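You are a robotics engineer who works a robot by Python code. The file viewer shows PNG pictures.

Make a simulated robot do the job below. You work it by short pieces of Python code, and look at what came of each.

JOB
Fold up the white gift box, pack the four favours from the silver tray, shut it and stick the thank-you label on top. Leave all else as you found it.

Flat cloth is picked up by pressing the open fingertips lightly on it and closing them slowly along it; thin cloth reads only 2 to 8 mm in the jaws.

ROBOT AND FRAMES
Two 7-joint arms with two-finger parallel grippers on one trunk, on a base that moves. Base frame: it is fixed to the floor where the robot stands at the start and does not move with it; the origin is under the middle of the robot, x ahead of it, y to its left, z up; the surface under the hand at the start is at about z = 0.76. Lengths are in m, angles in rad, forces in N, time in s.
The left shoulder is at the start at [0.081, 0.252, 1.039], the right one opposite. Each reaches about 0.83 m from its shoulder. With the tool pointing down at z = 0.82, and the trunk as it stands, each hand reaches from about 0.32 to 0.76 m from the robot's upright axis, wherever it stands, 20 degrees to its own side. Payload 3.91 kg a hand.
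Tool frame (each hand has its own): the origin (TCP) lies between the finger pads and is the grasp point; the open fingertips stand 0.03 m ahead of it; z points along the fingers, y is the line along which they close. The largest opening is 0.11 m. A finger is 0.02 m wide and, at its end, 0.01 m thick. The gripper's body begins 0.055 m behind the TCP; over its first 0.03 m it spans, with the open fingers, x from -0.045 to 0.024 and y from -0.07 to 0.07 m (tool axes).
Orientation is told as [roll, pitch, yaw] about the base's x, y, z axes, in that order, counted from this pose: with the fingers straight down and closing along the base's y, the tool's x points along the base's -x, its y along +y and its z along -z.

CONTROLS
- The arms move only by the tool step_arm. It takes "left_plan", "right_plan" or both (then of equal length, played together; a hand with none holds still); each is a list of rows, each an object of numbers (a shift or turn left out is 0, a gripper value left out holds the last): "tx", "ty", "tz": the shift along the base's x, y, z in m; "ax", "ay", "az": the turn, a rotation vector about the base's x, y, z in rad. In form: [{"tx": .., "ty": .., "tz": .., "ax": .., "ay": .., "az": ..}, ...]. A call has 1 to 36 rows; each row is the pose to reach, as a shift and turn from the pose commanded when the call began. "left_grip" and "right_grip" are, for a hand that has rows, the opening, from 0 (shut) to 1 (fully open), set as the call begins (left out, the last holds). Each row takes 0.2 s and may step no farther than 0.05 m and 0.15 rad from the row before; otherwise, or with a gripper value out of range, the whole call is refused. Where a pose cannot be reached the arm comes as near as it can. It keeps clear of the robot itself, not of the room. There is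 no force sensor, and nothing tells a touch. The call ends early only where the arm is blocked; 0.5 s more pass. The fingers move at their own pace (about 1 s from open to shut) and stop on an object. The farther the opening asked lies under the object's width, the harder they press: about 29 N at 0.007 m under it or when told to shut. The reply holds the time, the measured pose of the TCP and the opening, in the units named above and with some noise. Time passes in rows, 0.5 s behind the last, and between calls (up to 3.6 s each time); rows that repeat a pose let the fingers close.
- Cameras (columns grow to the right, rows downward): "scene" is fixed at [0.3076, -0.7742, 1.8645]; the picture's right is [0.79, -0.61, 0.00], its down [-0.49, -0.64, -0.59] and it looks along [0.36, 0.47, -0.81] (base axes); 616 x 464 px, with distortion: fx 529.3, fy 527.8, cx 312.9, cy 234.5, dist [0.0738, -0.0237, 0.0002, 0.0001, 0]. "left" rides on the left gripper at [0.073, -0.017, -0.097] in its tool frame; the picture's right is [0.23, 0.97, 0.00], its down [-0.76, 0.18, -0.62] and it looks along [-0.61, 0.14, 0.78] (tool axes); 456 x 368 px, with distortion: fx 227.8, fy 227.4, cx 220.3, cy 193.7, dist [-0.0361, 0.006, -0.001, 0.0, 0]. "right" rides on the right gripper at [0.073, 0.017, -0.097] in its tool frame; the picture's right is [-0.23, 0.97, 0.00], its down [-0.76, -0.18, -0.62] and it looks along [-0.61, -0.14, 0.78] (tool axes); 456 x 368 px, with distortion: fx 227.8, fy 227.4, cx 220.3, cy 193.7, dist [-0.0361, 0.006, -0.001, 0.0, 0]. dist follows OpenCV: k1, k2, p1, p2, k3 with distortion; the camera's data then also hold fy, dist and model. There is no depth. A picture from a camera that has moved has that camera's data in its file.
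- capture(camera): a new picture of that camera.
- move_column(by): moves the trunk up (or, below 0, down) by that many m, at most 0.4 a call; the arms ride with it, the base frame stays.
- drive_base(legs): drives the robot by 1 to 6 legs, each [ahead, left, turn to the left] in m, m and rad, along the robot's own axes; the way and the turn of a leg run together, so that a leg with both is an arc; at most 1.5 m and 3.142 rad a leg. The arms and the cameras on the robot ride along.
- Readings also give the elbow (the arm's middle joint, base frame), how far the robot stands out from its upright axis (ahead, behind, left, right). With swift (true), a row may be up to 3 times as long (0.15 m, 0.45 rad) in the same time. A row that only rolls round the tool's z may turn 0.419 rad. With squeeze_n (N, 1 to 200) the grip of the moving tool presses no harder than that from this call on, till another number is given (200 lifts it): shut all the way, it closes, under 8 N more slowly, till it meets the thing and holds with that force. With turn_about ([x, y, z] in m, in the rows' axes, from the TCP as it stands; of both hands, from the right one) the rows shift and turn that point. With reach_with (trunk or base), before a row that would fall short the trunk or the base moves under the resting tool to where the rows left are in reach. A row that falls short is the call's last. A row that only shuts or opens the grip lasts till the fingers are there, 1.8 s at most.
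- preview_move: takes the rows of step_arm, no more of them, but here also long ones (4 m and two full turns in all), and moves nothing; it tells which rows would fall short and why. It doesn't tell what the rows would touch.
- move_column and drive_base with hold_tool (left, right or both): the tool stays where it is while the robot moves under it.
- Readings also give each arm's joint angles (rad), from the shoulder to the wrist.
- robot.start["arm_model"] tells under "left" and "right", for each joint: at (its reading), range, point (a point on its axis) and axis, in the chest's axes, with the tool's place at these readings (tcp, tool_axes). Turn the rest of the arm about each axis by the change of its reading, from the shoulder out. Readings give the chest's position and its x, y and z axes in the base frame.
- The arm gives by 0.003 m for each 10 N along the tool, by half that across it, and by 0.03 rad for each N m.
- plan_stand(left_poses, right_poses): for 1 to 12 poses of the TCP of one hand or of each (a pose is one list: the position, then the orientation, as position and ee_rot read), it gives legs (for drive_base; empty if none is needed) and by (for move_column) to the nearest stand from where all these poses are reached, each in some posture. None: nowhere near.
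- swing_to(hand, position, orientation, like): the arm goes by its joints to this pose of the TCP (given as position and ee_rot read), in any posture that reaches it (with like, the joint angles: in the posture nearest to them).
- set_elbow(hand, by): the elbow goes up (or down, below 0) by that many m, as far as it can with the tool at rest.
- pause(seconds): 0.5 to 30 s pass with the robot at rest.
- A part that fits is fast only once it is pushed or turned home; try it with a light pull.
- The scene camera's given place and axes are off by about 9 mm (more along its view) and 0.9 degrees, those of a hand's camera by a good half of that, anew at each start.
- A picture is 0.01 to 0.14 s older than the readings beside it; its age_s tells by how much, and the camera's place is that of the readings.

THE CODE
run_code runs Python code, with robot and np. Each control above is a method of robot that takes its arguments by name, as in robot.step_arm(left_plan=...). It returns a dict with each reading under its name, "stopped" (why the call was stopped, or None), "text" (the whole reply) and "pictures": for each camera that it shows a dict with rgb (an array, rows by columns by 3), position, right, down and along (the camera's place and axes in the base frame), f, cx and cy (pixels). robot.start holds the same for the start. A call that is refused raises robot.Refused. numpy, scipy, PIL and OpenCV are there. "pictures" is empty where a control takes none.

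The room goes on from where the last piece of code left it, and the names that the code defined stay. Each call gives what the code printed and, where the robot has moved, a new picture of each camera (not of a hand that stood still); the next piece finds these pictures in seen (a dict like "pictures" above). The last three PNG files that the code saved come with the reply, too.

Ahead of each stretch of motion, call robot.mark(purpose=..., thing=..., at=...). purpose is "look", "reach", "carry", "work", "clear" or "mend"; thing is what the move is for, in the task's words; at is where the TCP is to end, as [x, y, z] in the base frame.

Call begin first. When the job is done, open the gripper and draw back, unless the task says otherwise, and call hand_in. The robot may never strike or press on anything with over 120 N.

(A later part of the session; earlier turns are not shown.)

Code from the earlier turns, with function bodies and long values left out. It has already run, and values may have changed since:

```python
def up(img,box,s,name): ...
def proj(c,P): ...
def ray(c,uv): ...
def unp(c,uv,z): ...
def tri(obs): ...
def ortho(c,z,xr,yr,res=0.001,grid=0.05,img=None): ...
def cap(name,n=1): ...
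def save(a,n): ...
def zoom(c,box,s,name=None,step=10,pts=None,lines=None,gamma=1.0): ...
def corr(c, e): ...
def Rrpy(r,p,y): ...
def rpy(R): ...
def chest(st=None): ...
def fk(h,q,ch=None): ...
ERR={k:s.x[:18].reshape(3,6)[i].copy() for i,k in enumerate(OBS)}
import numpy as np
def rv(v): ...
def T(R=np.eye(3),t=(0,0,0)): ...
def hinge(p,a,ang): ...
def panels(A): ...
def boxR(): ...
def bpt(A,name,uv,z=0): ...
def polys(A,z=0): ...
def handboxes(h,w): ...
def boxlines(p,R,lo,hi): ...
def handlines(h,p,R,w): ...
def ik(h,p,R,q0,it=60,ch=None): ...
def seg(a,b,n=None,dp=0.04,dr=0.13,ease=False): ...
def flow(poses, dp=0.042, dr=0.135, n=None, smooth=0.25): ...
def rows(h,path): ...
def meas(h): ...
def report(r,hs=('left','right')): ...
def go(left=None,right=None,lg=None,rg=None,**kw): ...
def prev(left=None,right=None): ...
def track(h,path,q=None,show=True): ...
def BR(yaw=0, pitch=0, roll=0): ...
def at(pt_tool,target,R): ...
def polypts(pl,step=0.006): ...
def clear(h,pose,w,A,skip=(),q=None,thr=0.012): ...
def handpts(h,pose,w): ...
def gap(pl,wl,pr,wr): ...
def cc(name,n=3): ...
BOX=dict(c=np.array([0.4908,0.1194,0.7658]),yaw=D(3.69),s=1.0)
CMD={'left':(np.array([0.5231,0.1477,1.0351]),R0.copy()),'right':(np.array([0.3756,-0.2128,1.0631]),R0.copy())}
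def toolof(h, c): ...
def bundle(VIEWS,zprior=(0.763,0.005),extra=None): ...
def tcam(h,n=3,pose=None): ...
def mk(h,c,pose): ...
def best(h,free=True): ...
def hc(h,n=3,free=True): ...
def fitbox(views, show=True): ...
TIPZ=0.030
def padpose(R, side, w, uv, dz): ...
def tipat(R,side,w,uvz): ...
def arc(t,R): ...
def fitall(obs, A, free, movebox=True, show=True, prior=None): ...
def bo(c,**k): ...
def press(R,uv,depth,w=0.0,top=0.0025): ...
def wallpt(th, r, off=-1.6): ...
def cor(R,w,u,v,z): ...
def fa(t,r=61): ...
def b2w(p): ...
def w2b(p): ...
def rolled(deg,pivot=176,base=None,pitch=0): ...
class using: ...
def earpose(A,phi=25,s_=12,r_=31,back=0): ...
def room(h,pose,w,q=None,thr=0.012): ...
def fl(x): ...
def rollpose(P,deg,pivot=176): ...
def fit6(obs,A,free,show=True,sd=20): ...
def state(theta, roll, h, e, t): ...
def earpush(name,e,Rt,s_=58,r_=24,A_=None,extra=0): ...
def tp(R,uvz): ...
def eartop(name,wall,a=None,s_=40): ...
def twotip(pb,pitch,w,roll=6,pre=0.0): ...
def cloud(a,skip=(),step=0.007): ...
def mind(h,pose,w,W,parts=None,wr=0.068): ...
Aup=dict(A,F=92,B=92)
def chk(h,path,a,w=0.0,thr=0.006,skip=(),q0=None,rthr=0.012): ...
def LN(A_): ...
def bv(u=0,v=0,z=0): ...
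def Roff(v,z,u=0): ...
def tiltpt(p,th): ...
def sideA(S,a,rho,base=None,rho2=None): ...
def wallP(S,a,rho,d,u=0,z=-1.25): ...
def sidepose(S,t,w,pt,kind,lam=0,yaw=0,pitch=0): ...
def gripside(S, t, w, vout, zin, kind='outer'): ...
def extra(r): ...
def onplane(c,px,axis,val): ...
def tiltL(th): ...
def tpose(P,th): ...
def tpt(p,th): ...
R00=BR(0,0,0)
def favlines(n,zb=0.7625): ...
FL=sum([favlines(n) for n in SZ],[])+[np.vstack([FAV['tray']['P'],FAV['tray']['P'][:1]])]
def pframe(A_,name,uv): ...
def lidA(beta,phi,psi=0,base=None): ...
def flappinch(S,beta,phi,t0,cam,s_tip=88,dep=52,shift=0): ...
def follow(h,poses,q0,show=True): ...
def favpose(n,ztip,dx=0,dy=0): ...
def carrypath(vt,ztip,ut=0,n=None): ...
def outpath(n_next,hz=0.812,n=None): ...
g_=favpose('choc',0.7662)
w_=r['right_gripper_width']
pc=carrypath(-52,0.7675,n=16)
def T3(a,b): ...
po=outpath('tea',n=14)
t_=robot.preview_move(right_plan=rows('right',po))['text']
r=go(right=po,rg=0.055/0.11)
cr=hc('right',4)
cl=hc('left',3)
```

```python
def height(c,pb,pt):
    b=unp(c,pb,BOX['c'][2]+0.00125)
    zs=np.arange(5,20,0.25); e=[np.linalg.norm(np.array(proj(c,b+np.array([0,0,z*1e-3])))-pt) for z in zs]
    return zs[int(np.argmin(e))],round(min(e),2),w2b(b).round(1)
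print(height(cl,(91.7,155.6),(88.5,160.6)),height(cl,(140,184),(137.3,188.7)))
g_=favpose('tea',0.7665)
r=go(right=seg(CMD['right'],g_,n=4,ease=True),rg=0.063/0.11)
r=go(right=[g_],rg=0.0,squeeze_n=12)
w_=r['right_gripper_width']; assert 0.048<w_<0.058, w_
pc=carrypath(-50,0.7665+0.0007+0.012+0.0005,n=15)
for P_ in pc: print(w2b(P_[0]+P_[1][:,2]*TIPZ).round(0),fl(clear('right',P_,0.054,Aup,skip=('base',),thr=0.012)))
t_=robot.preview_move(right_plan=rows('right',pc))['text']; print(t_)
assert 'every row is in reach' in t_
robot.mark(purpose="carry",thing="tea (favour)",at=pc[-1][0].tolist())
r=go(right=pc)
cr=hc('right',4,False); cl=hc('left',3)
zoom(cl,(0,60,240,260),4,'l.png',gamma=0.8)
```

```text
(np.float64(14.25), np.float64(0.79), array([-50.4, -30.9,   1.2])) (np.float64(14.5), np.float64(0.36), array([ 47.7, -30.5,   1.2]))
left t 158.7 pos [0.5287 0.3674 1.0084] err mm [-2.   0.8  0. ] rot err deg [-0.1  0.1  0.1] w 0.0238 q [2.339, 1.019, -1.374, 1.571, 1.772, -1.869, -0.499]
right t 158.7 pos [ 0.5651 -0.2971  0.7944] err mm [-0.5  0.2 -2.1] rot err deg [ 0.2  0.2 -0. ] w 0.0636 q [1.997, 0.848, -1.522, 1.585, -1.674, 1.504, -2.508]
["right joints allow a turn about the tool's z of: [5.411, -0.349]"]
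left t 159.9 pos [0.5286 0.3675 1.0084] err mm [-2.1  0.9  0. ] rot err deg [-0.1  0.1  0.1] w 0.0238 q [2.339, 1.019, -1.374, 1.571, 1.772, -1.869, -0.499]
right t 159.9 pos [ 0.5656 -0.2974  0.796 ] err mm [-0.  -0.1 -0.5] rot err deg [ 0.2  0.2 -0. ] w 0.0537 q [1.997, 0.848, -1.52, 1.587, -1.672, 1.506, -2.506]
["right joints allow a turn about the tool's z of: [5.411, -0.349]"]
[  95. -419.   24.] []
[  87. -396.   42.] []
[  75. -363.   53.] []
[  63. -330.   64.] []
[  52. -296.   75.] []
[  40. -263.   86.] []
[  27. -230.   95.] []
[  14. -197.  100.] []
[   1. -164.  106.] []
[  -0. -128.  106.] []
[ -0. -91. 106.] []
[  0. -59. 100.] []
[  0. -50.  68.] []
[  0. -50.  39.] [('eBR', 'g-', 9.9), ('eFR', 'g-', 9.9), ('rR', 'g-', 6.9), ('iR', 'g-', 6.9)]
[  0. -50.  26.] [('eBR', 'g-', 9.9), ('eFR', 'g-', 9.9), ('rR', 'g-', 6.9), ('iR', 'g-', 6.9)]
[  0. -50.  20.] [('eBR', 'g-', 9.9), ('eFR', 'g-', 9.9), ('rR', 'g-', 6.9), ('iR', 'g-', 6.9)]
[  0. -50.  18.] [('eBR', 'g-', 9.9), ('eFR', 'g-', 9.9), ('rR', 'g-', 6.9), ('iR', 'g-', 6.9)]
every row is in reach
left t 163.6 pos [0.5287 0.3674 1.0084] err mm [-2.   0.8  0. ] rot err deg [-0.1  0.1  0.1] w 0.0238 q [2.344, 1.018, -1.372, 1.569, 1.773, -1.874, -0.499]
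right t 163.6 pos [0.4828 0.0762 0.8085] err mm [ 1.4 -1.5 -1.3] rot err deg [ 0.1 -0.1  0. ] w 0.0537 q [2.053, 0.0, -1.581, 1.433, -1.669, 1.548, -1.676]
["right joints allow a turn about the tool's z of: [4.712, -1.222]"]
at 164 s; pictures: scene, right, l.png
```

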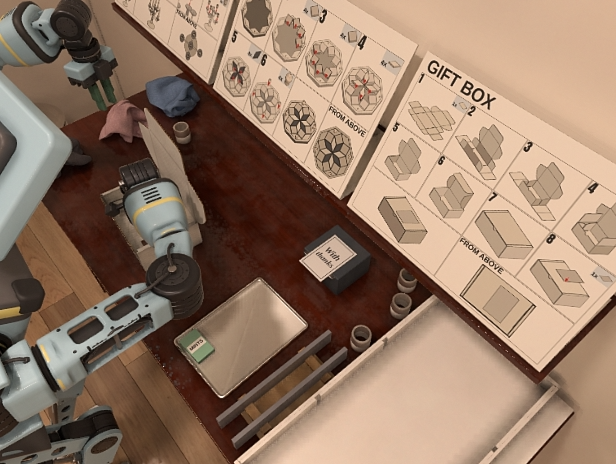

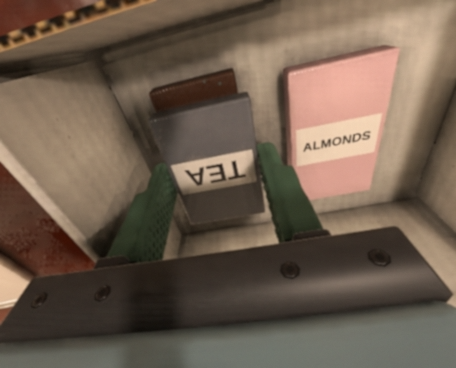

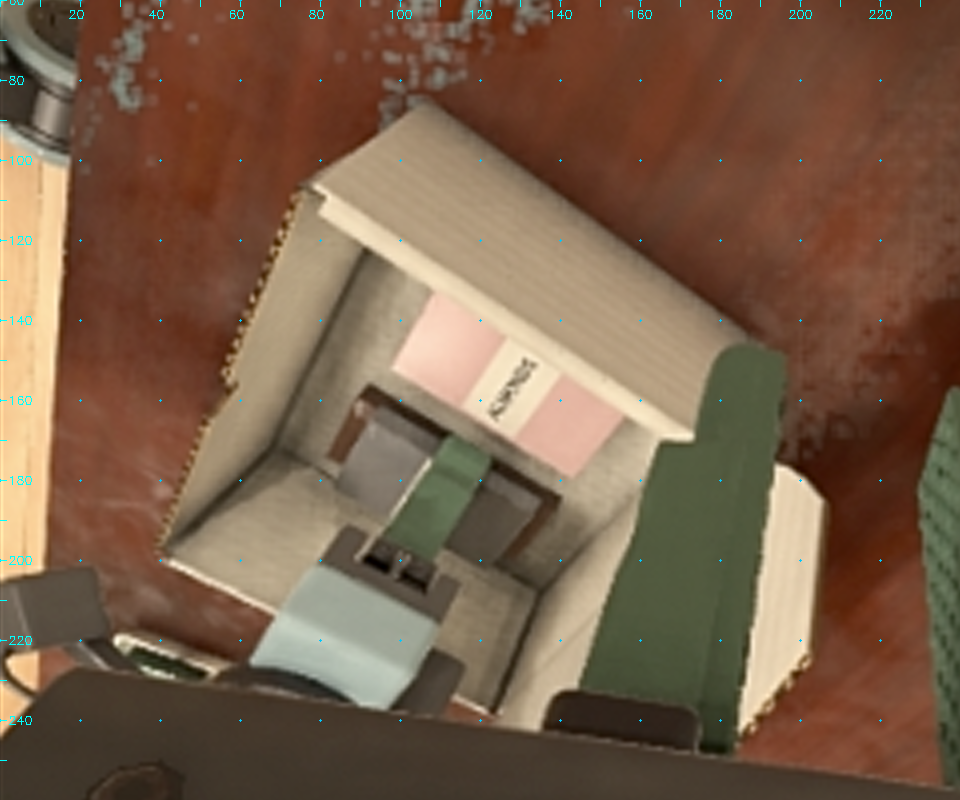

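```python
po=outpath('mints',n=11)
for P_ in po: print(w2b(P_[0]+P_[1][:,2]*TIPZ).round(0),fl(clear('right',P_,0.061,Aup,skip=('base',),thr=0.006)),fl(room('right',P_,0.061)))
t_=robot.preview_move(right_plan=rows('right',po))['text']; print(t_)
assert 'every row is in reach' in t_
robot.mark(purpose="reach",thing="mints (favour)",at=favpose('mints',0.7685)[0].tolist())
r=go(right=po,rg=0.061/0.11)
cr=hc('right',4); cl=hc('left',3)
zoom(cr,(0,0,456,368),2,'r.png',lines=favlines('mints'))
zoom(cl,(0,60,240,260),4,'l.png',gamma=0.8)
```

```text
[  0. -50.  18.] [('rR', 'g-', 3.4), ('iR', 'g-', 3.4)] []
[  0. -50.  26.] [('rR', 'g-', 3.4), ('iR', 'g-', 3.4)] []
[  0. -50.  49.] [('rR', 'g-', 3.4), ('iR', 'g-', 3.4)] []
[  0. -53.  88.] [] []
[ -2. -88. 101.] [] []
[  -7. -129.  100.] [] []
[ -12. -170.  100.] [] []
[ -17. -210.   96.] [] []
[ -21. -251.   92.] [] []
[ -37. -287.   83.] [] []
[ -58. -321.   72.] [] []
[ -66. -348.   58.] [] []
[ -65. -359.   50.] [] []
every row is in reach
left t 167.0 pos [0.5286 0.3675 1.0083] err mm [-2.1  0.9 -0.1] rot err deg [-0.1  0.1  0.2] w 0.0238 q [2.339, 1.019, -1.374, 1.571, 1.772, -1.869, -0.499]
right t 167.0 pos [ 0.4054 -0.2323  0.8418] err mm [-0.3 -0.5 -0.2] rot err deg [ 0.1 -0.1 -0.1] w 0.0608 q [2.033, 0.998, -1.48, 2.264, -1.627, 1.602, -2.014]
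["right joints allow a turn about the tool's z of: [4.887, -0.873]"]
at 167 s; pictures: scene, right, r.png, l.png
```

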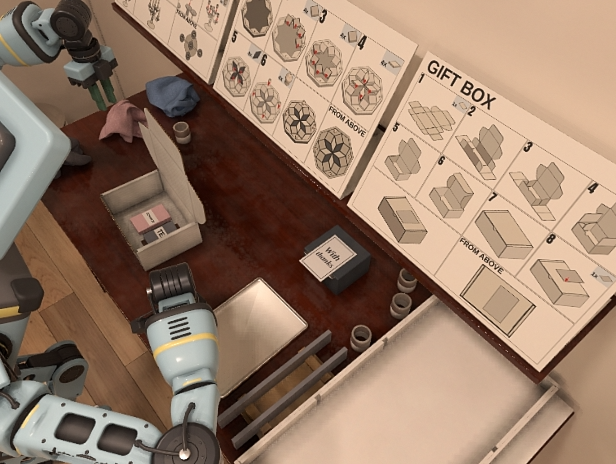

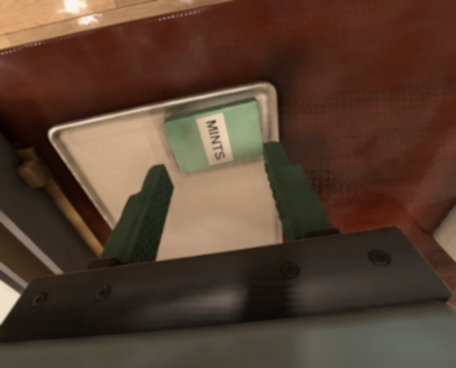

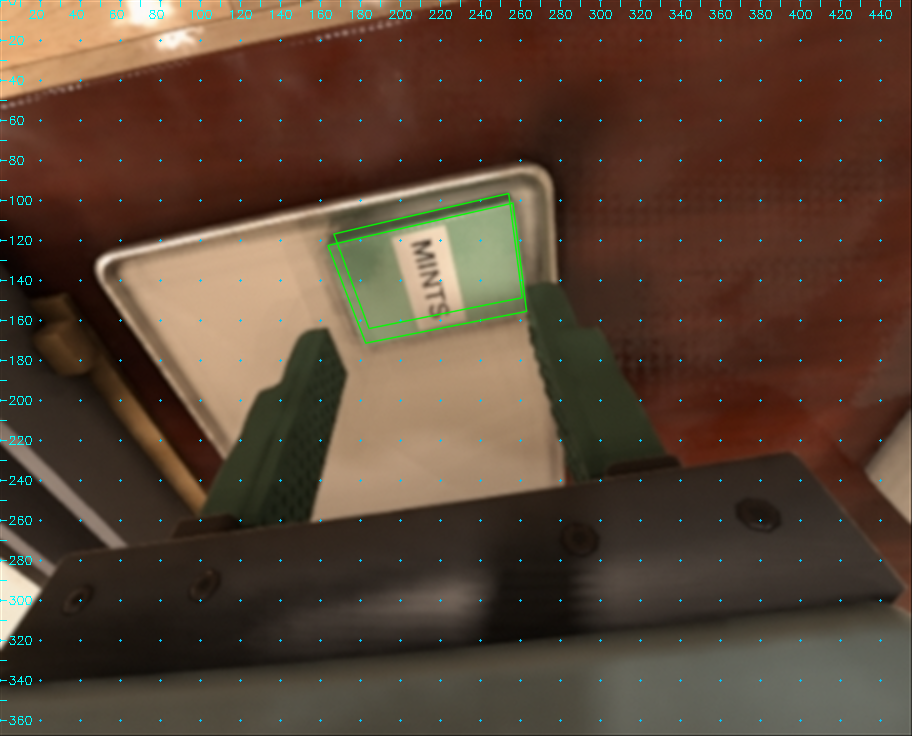

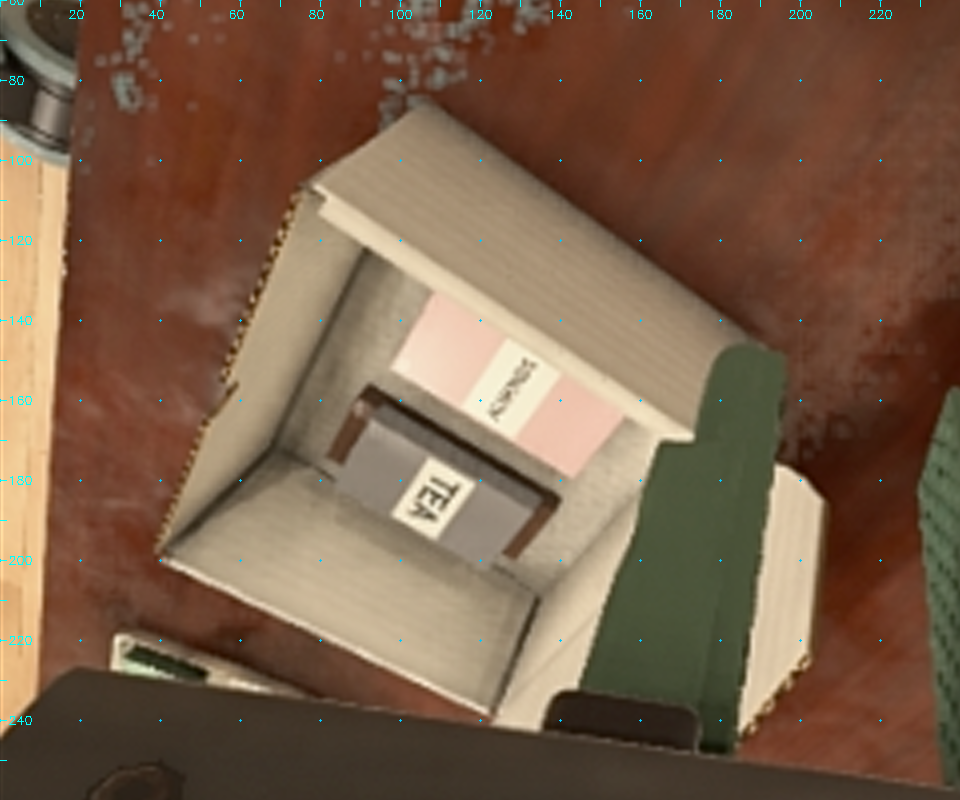

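```python
g_=favpose('mints',0.7690)
r=go(right=seg(CMD['right'],g_,n=4,ease=True),rg=0.077/0.11)
r=go(right=[g_],rg=0.0,squeeze_n=12)
w_=r['right_gripper_width']; assert 0.063<w_<0.073, w_
pc=carrypath(27,0.7690+0.0007+0.0125+0.0003,n=15)
for P_ in pc: print(w2b(P_[0]+P_[1][:,2]*TIPZ).round(0),fl(clear('right',P_,0.068,Aup,skip=('base',),thr=0.012)))
t_=robot.preview_move(right_plan=rows('right',pc))['text']; print(t_)
assert 'every row is in reach' in t_
robot.mark(purpose="carry",thing="mints (favour)",at=pc[-1][0].tolist())
r=go(right=pc)
cr=hc('right',4,False); cl=hc('left',3)
zoom(cl,(0,60,240,260),4,'l.png',gamma=0.8)
```

```text
left t 168.0 pos [0.5304 0.3675 1.008 ] err mm [-0.3  0.9 -0.4] rot err deg [-0.   0.2  0. ] w 0.0238 q [2.339, 1.019, -1.374, 1.571, 1.772, -1.869, -0.499]
right t 168.0 pos [ 0.4042 -0.2318  0.7998] err mm [-1.5  0.   0.8] rot err deg [ 0.2 -0.1 -0.1] w 0.0765 q [1.944, 0.997, -1.525, 2.25, -1.738, 1.538, -2.023]
["right joints allow a turn about the tool's z of: [5.061, -0.873]"]
left t 168.8 pos [0.5303 0.3679 1.0078] err mm [-0.4  1.3 -0.6] rot err deg [-0.   0.2  0. ] w 0.0238 q [2.339, 1.019, -1.374, 1.571, 1.772, -1.869, -0.499]
right t 168.8 pos [ 0.4059 -0.232   0.7997] err mm [ 0.2 -0.2  0.7] rot err deg [0.4 0.2 0.1] w 0.0695 q [1.944, 0.997, -1.524, 2.246, -1.733, 1.536, -2.028]
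["right joints allow a turn about the tool's z of: [5.061, -0.873]"]
[ -65. -359.   26.] []
[ -57. -338.   47.] []
[ -46. -307.   62.] []
[ -34. -276.   77.] []
[ -23. -244.   91.] []
[ -13. -211.   98.] []
[  -3. -177.  104.] []
[  -0. -142.  106.] []
[  -0. -106.  106.] []
[  0. -70. 106.] []
[  0. -35. 100.] []
[ 0. -2. 88.] []
[ 0. 22. 68.] []
[-0. 27. 41.] []
[-0. 27. 29.] []
[-0. 27. 23.] []
[-0. 27. 21.] []
every row is in reach
left t 172.5 pos [0.5304 0.3675 1.008 ] err mm [-0.3  0.9 -0.4] rot err deg [-0.   0.2  0. ] w 0.0238 q [2.344, 1.018, -1.372, 1.571, 1.773, -1.874, -0.499]
right t 172.5 pos [0.4842 0.1548 0.812 ] err mm [ 0.4 -0.4 -0.7] rot err deg [ 0.3 -0.2  0.2] w 0.0694 q [2.065, -0.25, -1.587, 1.121, -1.653, 1.534, -1.74]
["right joints allow a turn about the tool's z of: [4.712, -1.222]"]
at 173 s; pictures: scene, right, l.png
```

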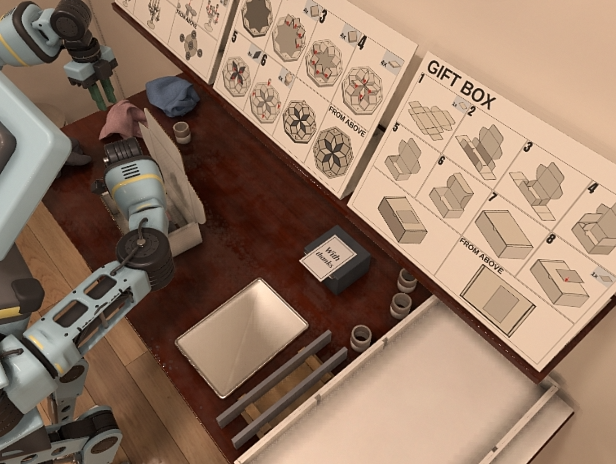

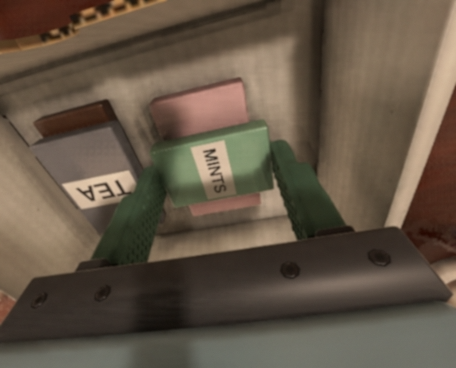

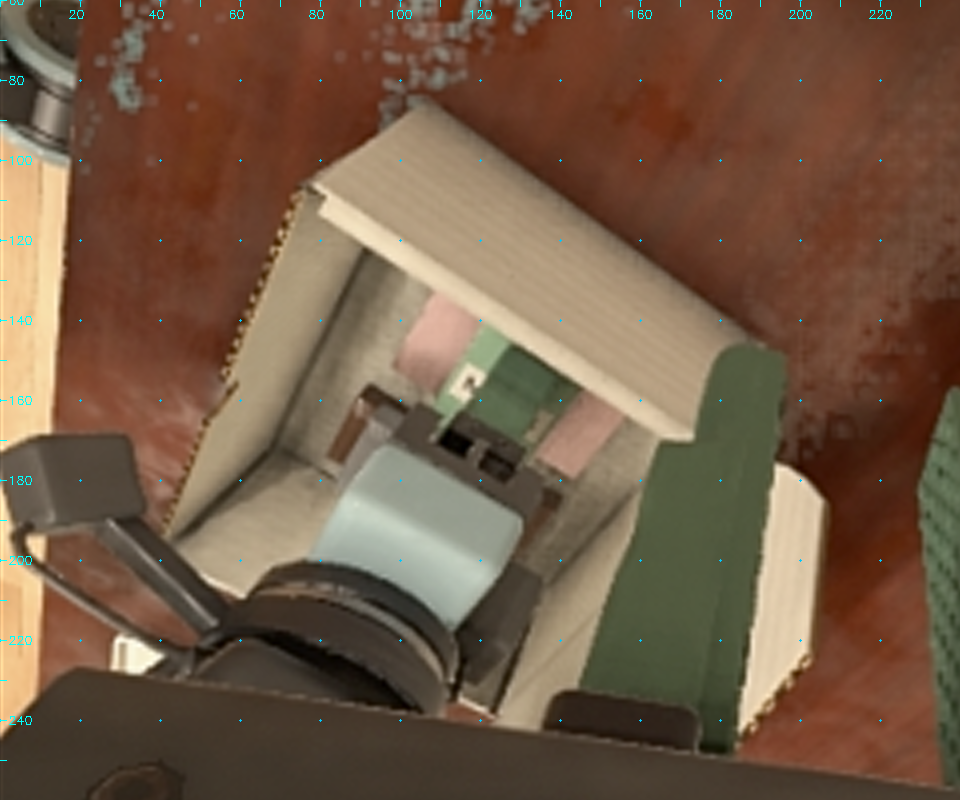

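```python
b0=Aup['lid']+Aup['B']-90; print(b0)
def FPL(b,f,sh=0): return flappinch('L',b,f,8,'out',s_tip=88,dep=52,shift=sh)
def FPR(b,f,sh=0): return flappinch('R',b,f,20,'in',s_tip=95,dep=48,shift=sh)
def back_(P,d): return (P[0]-P[1][:,2]*d,P[1])
preL=back_(FPL(b0,0),0.052); preR=back_(FPR(b0,0),0.048)
P0_=CMD['right']
wayR=[(P0_[0]+np.array([0,0,0.008]),P0_[1]),tp(R00,(0,22,62)),tp(BR(-6,0,2),(-6,-20,108)),tp(BR(-38,0,9),(-18,-100,165)),tp(BR(-72,0,16),(12,-158,218)),preR]
pR=[P0_,wayR[0]]+flow(wayR,n=17,smooth=0.12)
pL=[CMD['left']]*9+flow([CMD['left'],(preL[0]+bv(-8,25,6),BR(-82,0,-8)),preL],n=10,smooth=0.15)
for Q_,P_ in zip(pL,pR): print(w2b(P_[0]+P_[1][:,2]*TIPZ).round(0),fl(clear('right',P_,0.075,Aup,skip=('base',),thr=0.012)),w2b(Q_[0]+Q_[1][:,2]*TIPZ).round(0),fl(clear('left',Q_,0.024,Aup,thr=0.012)),gap(Q_,0.024,P_,0.075))
t_=robot.preview_move(left_plan=rows('left',pL),right_plan=rows('right',pR))['text']; print(t_)
```

```text
-2.0
[-0. 27. 21.] [] [ 40. 235. 215.] [] 93.3
[-0. 27. 29.] [] [ 40. 235. 215.] [] 90.1
[-0. 24. 48.] [] [ 40. 235. 215.] [] 86.6
[-2.  8. 77.] [] [ 40. 235. 215.] [] 100.0
[ -5. -15. 102.] [] [ 40. 235. 215.] [] 127.6
[ -8. -33. 117.] [] [ 40. 235. 215.] [] 152.3
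[-11. -49. 129.] [] [ 40. 235. 215.] [] 169.2
[-13. -65. 140.] [] [ 40. 235. 215.] [] 183.9
[-15. -82. 152.] [] [ 40. 235. 215.] [] 201.6
[-17. -98. 164.] [] [ 43. 230. 216.] [] 211.0
[ -13. -110.  174.] [] [ 49. 221. 217.] [] 208.6
[  -7. -121.  184.] [] [ 55. 213. 218.] [] 208.3
[  -1. -132.  195.] [] [ 61. 204. 219.] [] 211.5
[   4. -144.  205.] [] [ 66. 195. 221.] [] 218.2
[  10. -155.  215.] [] [ 72. 186. 222.] [] 227.7
[  30. -159.  218.] [] [ 77. 177. 221.] [] 232.4
[  54. -160.  218.] [] [ 80. 167. 219.] [] 234.9
[  74. -160.  217.] [] [ 82. 159. 218.] [] 233.2
[  83. -161.  217.] [] [ 83. 156. 217.] [] 231.6
every row is in reach
at 173 s; pictures: scene
```

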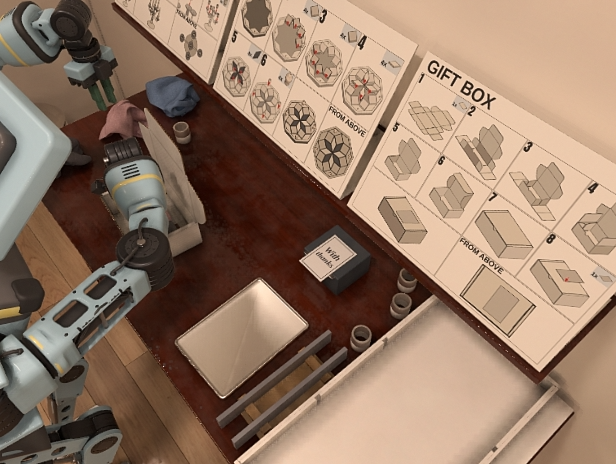

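```python
robot.mark(purpose="reach",thing="dust flaps of the lid",at=FPR(b0,0)[0].tolist())
r=go(left=pL,right=pR,rg=0.075/0.11)
cl=hc('left',4); cr=hc('right',4); cs=corr(cap('scene',3),ERR['scene'])
zoom(cl,(0,0,456,368),2,'l.png',lines=LN(Aup),gamma=0.8)
zoom(cr,(0,0,456,368),2,'r.png',lines=LN(Aup),gamma=0.8)
zoom(cs,(60,60,280,320),4,'s.png',lines=LN(Aup))
```

```text
left t 177.0 pos [0.5716 0.2868 1.0091] err mm [-0.9  0.4 -0.8] rot err deg [-0.1 -0.1 -0.1] w 0.0238 q [2.306, 0.782, -1.347, 1.415, 1.772, -1.855, -0.901]
right t 177.0 pos [ 0.5623 -0.0465  1.0082] err mm [ 0.2  0.3 -0.9] rot err deg [-0.   0.2  0. ] w 0.0753 q [2.234, 0.374, -1.26, 1.408, -1.354, 1.623, -0.443]
["left joints allow a turn about the tool's z of: [2.094, -4.014]", "right joints allow a turn about the tool's z of: [3.491, -2.443]"]
at 177 s; pictures: scene, right, left, l.png, r.png, s.png
```

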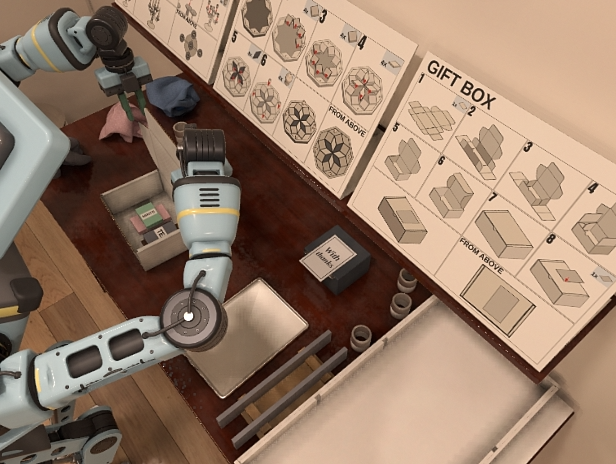

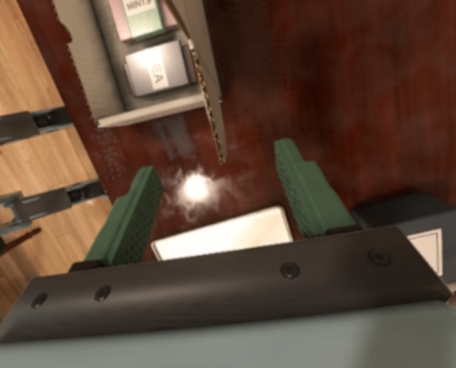

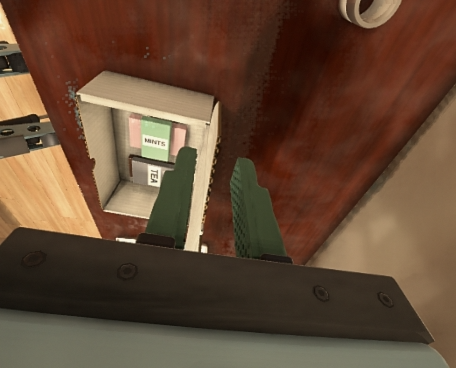

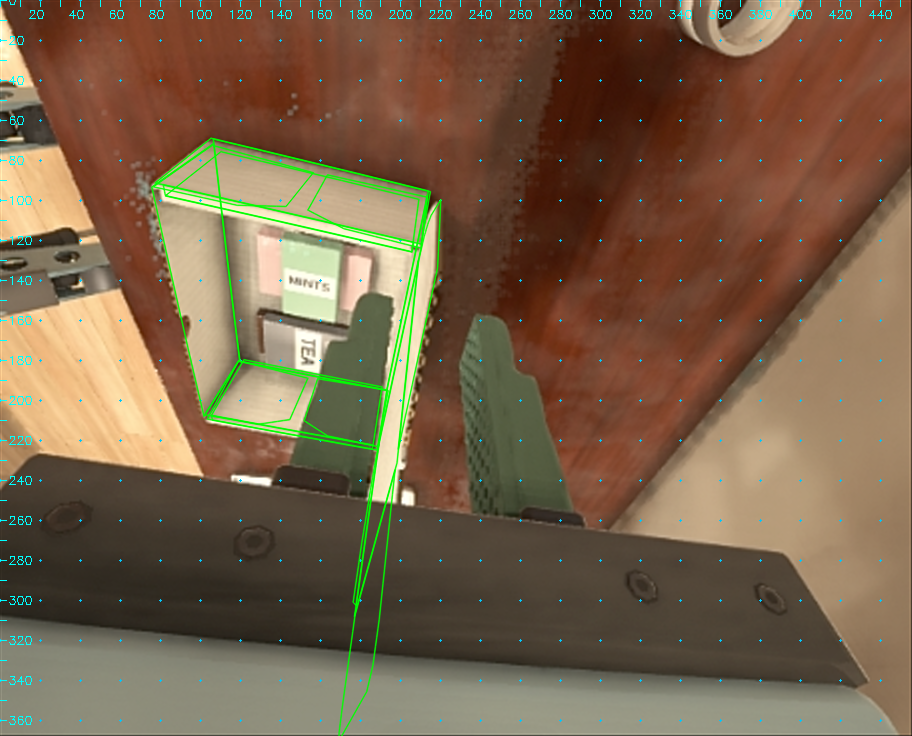

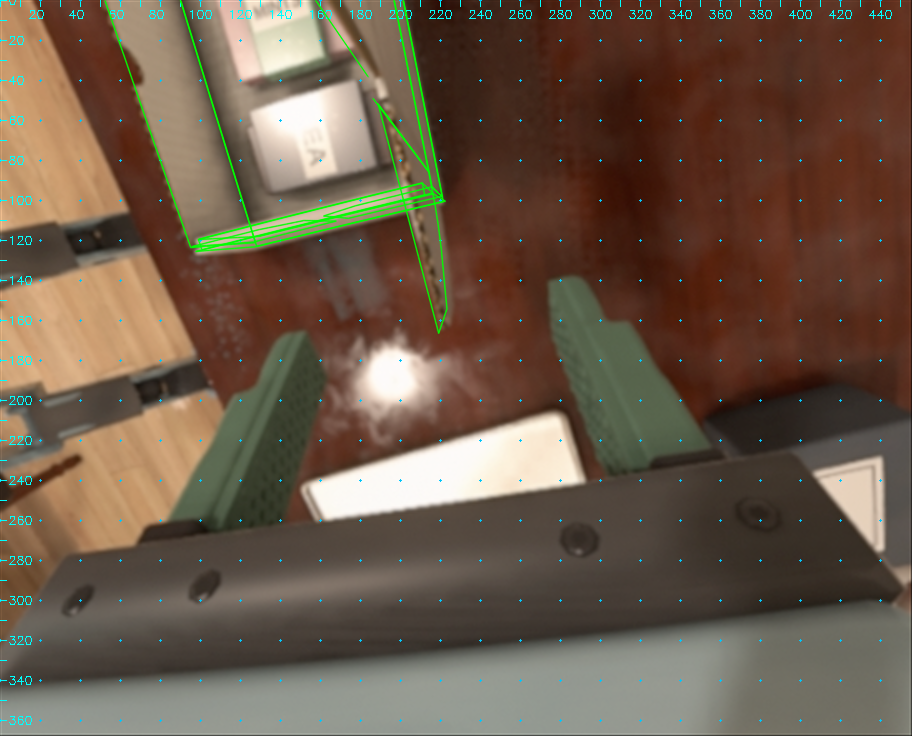

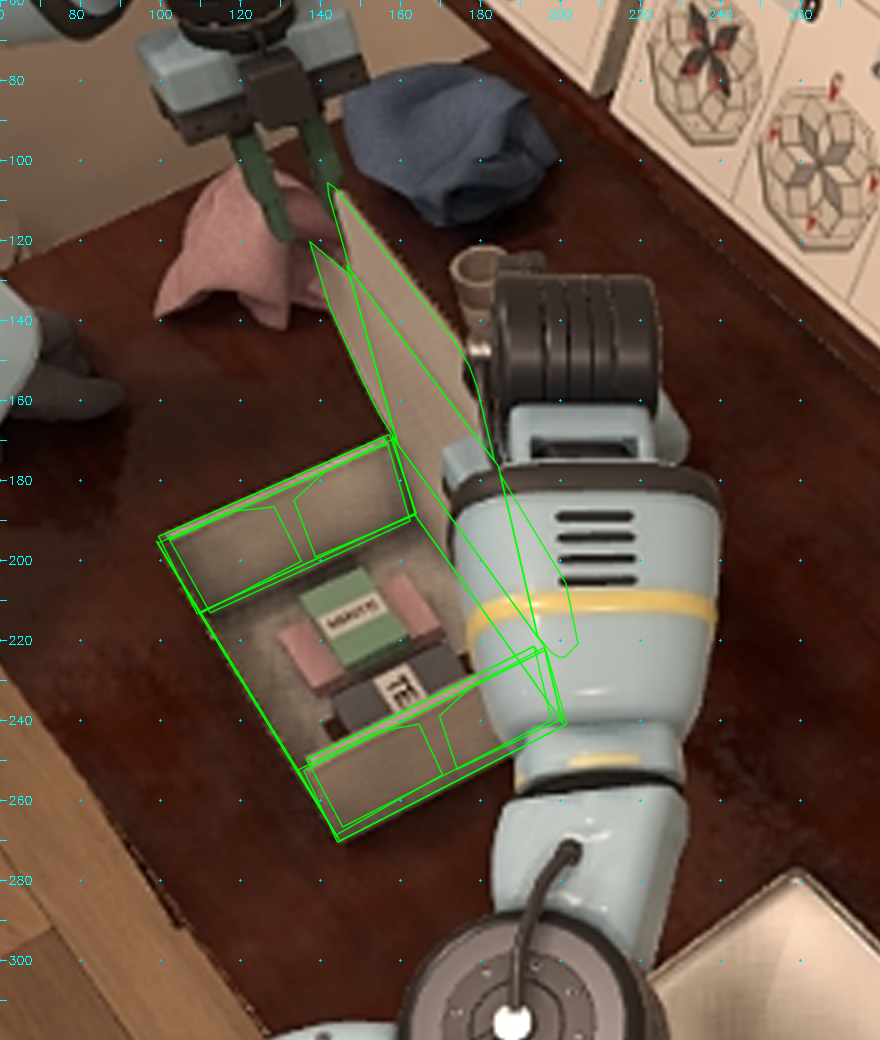

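```python
crP,clP=cr,cl
zoom(cr,(150,0,260,180),5,'r.png',gamma=0.7)
zoom(cl,(170,80,250,260),5,'l.png',gamma=0.7)
zoom(cr,(330,170,456,310),6,'r2.png',gamma=0.7)
```

```text
at 177 s; pictures: r.png, l.png, r2.png
```

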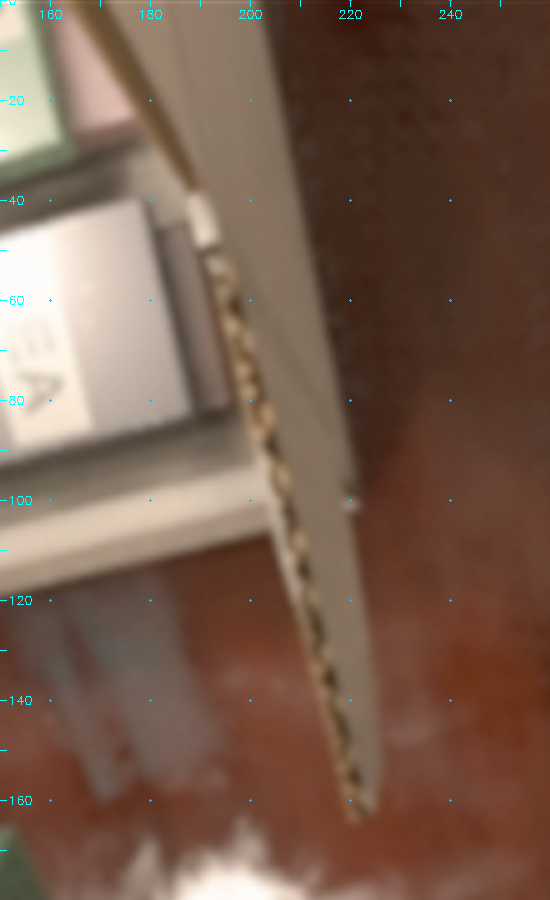

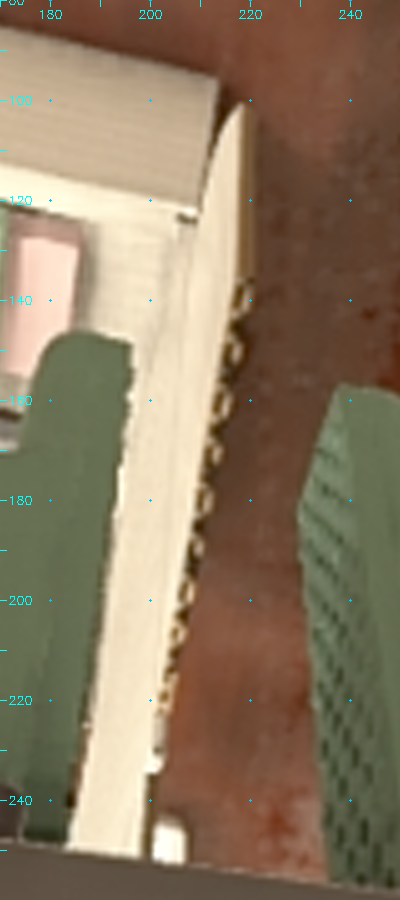

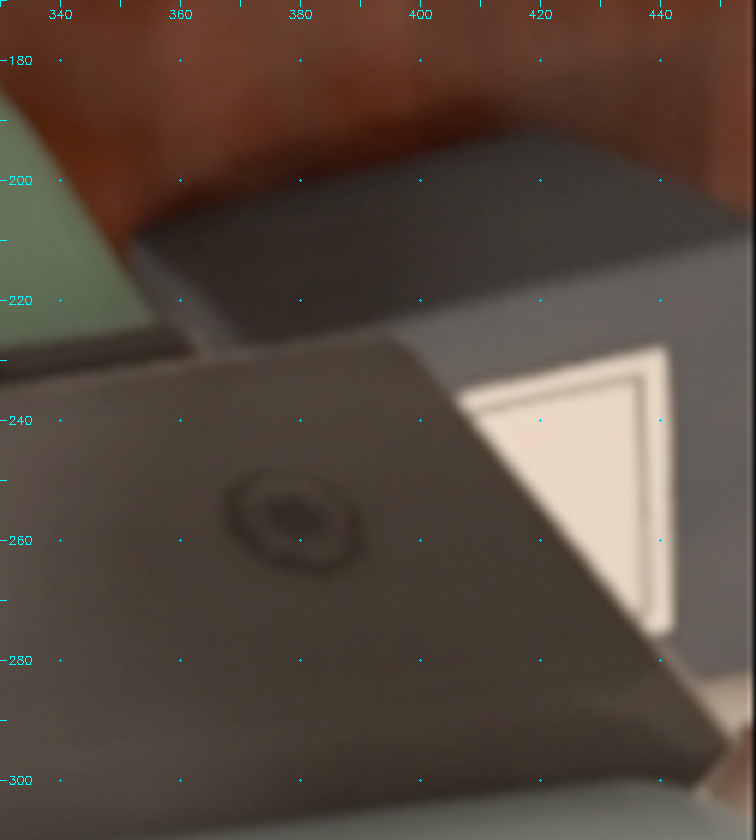

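```python
ob=[(cr,'dR',(272.7,-166.2,0),(222,163.5)),(cr,'dR',(297,-96.8,0),(193.5,52)),(cl,'dL',(272.7,166.2,0),(218.7,136)),(cl,'dL',(297,96.8,0),(203,223))]
ob+=[(cr,'oR',(-77.5,-185.5,-1.25),(97.5,126.5)),(cl,'oL',(-77.5,185.5,-1.25),(76,93)),(cl,'base',(76,109,-1.2),(213.7,95.5)),(cl,'base',(-76,109,-1.2),(104.5,69.5))]
o=fitall(ob,Aup,['lid'],movebox=False)
def TW(a,b):
    t_=tri([a,b]); return t_
print(TW((cr,(441.3,227.7)),(cs,(334.5,234))),TW((cr,(442.3,276)),(cs,(356.5,253.5))))
Aup['lid']=o['lid']; b0=Aup['lid']+Aup['B']-90; print(b0)
SH=70
def sm(x): return x*x*(3-2*x)
fs=np.concatenate([[3,9],np.linspace(16.4,90,11),[94]])
bs=[3,8,14,20,26,32,38,43,47]
P2=[(b0,f,0) for f in fs]+[(b,94,SH*(b-b0)/(47-b0)) for b in bs]
pl2=[FPL(b0,0)]+[FPL(*k) for k in P2]; pr2=[FPR(b0,0)]+[FPR(*k) for k in P2]
print(robot.preview_move(left_plan=rows('left',pl2),right_plan=rows('right',pr2))['text'])
```

```text
box [0.4829 0.128 ] -1.79 {'lid': np.float64(-1.4)} res [-0.3  2.7 -0.6 -0.9  2.7 -1.9 -1.2  1.5  0.5 -0.   1.1 -2.8  0.4 -1.2
  2.2 -1.4]
(array([ 0.80938655, -0.20849939,  0.83379469]), [array([ 0.7, -0. ]), array([-0.2,  0.3])]) (array([ 0.8140529 , -0.28599316,  0.83654754]), [array([1., 0.]), array([-0.3,  0.4])])
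-2.905293302746685
every row is in reach
at 177 s; pictures: scene
```

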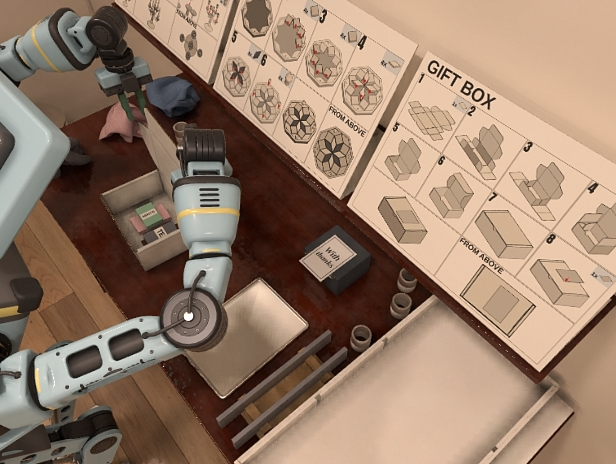

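```python
for sh in (45,55):
    P2=[(b0,f,0) for f in fs]+[(b,95,sh*(b-b0)/(47-b0)) for b in bs]
    print(sh,robot.preview_move(left_plan=rows('left',[FPL(b0,0)]+[FPL(*k) for k in P2]),right_plan=rows('right',[FPR(b0,0)]+[FPR(*k) for k in P2]))['text'][:200])
gl,gr=FPL(b0,0),FPR(b0,0)
dl=[back_(gl,d) for d in (0.045,0.03,0.014,0.004,0)]; dr_=[back_(gr,d) for d in (0.043,0.029,0.014,0.004,0)]
r=go(left=dl,right=dr_,rg=0.024/0.11,squeeze_n=200)
cl=hc('left',3); cr=hc('right',3)
zoom(cl,(0,0,456,368),2,'l.png',lines=LN(Aup),gamma=0.8)
zoom(cr,(0,0,456,368),2,'r.png',lines=LN(Aup),gamma=0.8)
```

```text
45 every row is in reach
55 every row is in reach
left t 178.7 pos [0.5722 0.2803 0.958 ] err mm [-0.2  1.2 -0.4] rot err deg [ 0.  -0.2 -0.1] w 0.0238 q [2.241, 0.801, -1.408, 1.473, 1.756, -1.756, -0.888]
right t 178.7 pos [ 0.5634 -0.0299  0.9628] err mm [ 0.4  0.5 -1.1] rot err deg [0.1 0.2 0.1] w 0.0239 q [2.164, 0.356, -1.3, 1.426, -1.396, 1.55, -0.436]
["left joints allow a turn about the tool's z of: [2.094, -3.84]", "right joints allow a turn about the tool's z of: [3.491, -2.443]"]
at 179 s; pictures: scene, right, left, l.png, r.png
```

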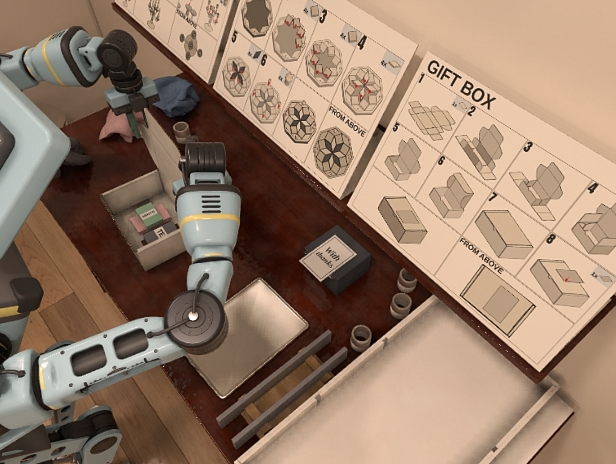

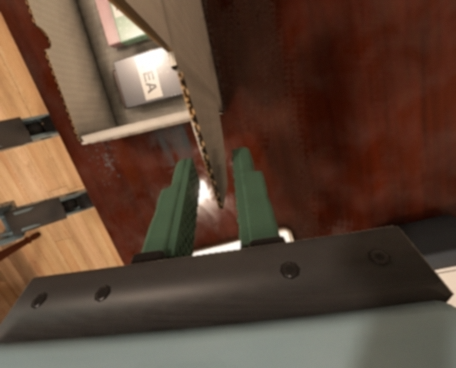

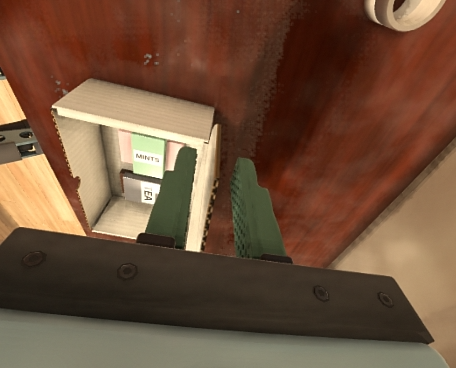

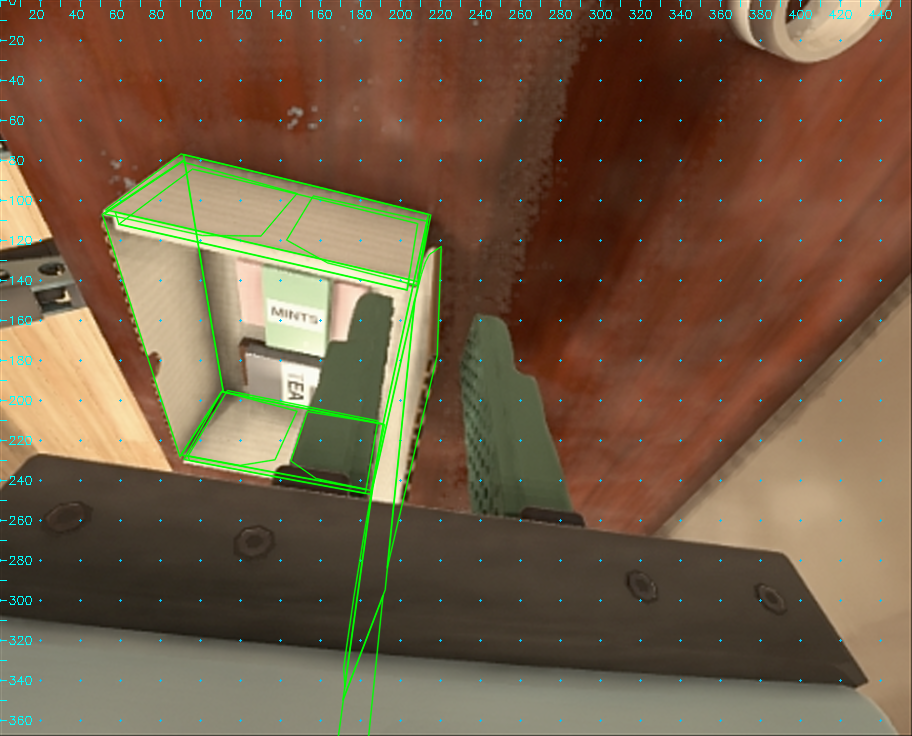

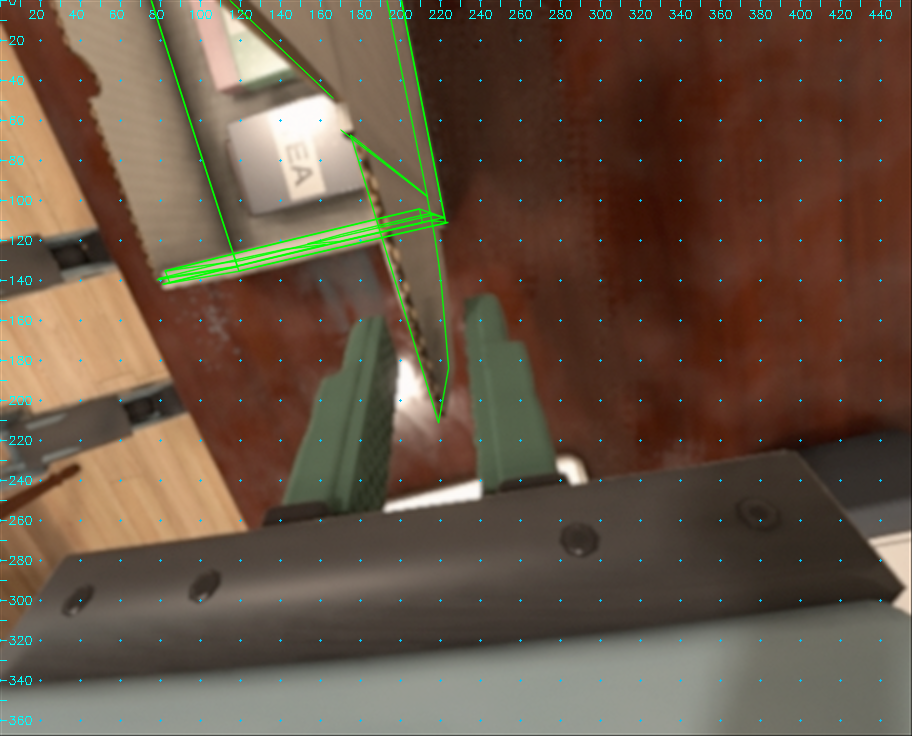

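```python
robot.mark(purpose="work",thing="dust flaps of the lid",at=FPR(b0,95)[0].tolist())
r=go(left=[gl],right=[gr],lg=0.0,rg=0.0,squeeze_n=200)
assert r['left_gripper_width']<0.005 and r['right_gripper_width']<0.005
fs=np.concatenate([[3,9],np.linspace(16.4,91,11),[95]])
r=go(left=[FPL(b0,f) for f in fs],right=[FPR(b0,f) for f in fs])
cl=hc('left',3,False); cr=hc('right',3,False); cs=corr(cap('scene',3),ERR['scene'])
At=lidA(b0,95)
zoom(cl,(0,0,456,368),2,'l.png',lines=LN(At),gamma=0.8)
zoom(cr,(0,0,456,368),2,'r.png',lines=LN(At),gamma=0.8)
zoom(cs,(60,60,280,320),4,'s.png',lines=LN(At))
```

```text
left t 179.2 pos [0.5723 0.2804 0.9581] err mm [-0.1  1.3 -0.3] rot err deg [ 0.  -0.2 -0.1] w 0.0023 q [2.241, 0.801, -1.408, 1.473, 1.756, -1.756, -0.89]
right t 179.2 pos [ 0.5635 -0.0299  0.9629] err mm [ 0.5  0.5 -1. ] rot err deg [ 0.1 -0.  -0. ] w 0.0023 q [2.164, 0.356, -1.3, 1.426, -1.398, 1.55, -0.436]
["left joints allow a turn about the tool's z of: [2.094, -3.84]", "right joints allow a turn about the tool's z of: [3.491, -2.443]"]
left t 182.5 pos [0.5138 0.2201 0.9608] err mm [-0.4  0.7 -0.5] rot err deg [-0.   0.1  0. ] w 0.0022 q [2.332, 0.799, -1.477, 1.855, 1.674, -1.714, 1.119]
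right t 182.5 pos [0.507  0.0349 0.9666] err mm [ 0.4 -0.2 -0.3] rot err deg [ 0.1 -0.1  0.1] w 0.0022 q [2.349, 0.117, -1.482, 1.62, -1.67, 1.689, 1.606]
["left joints allow a turn about the tool's z of: [4.014, -1.92]", "right joints allow a turn about the tool's z of: [1.396, -4.538]"]
at 182 s; pictures: scene, right, left, l.png, r.png, s.png
```

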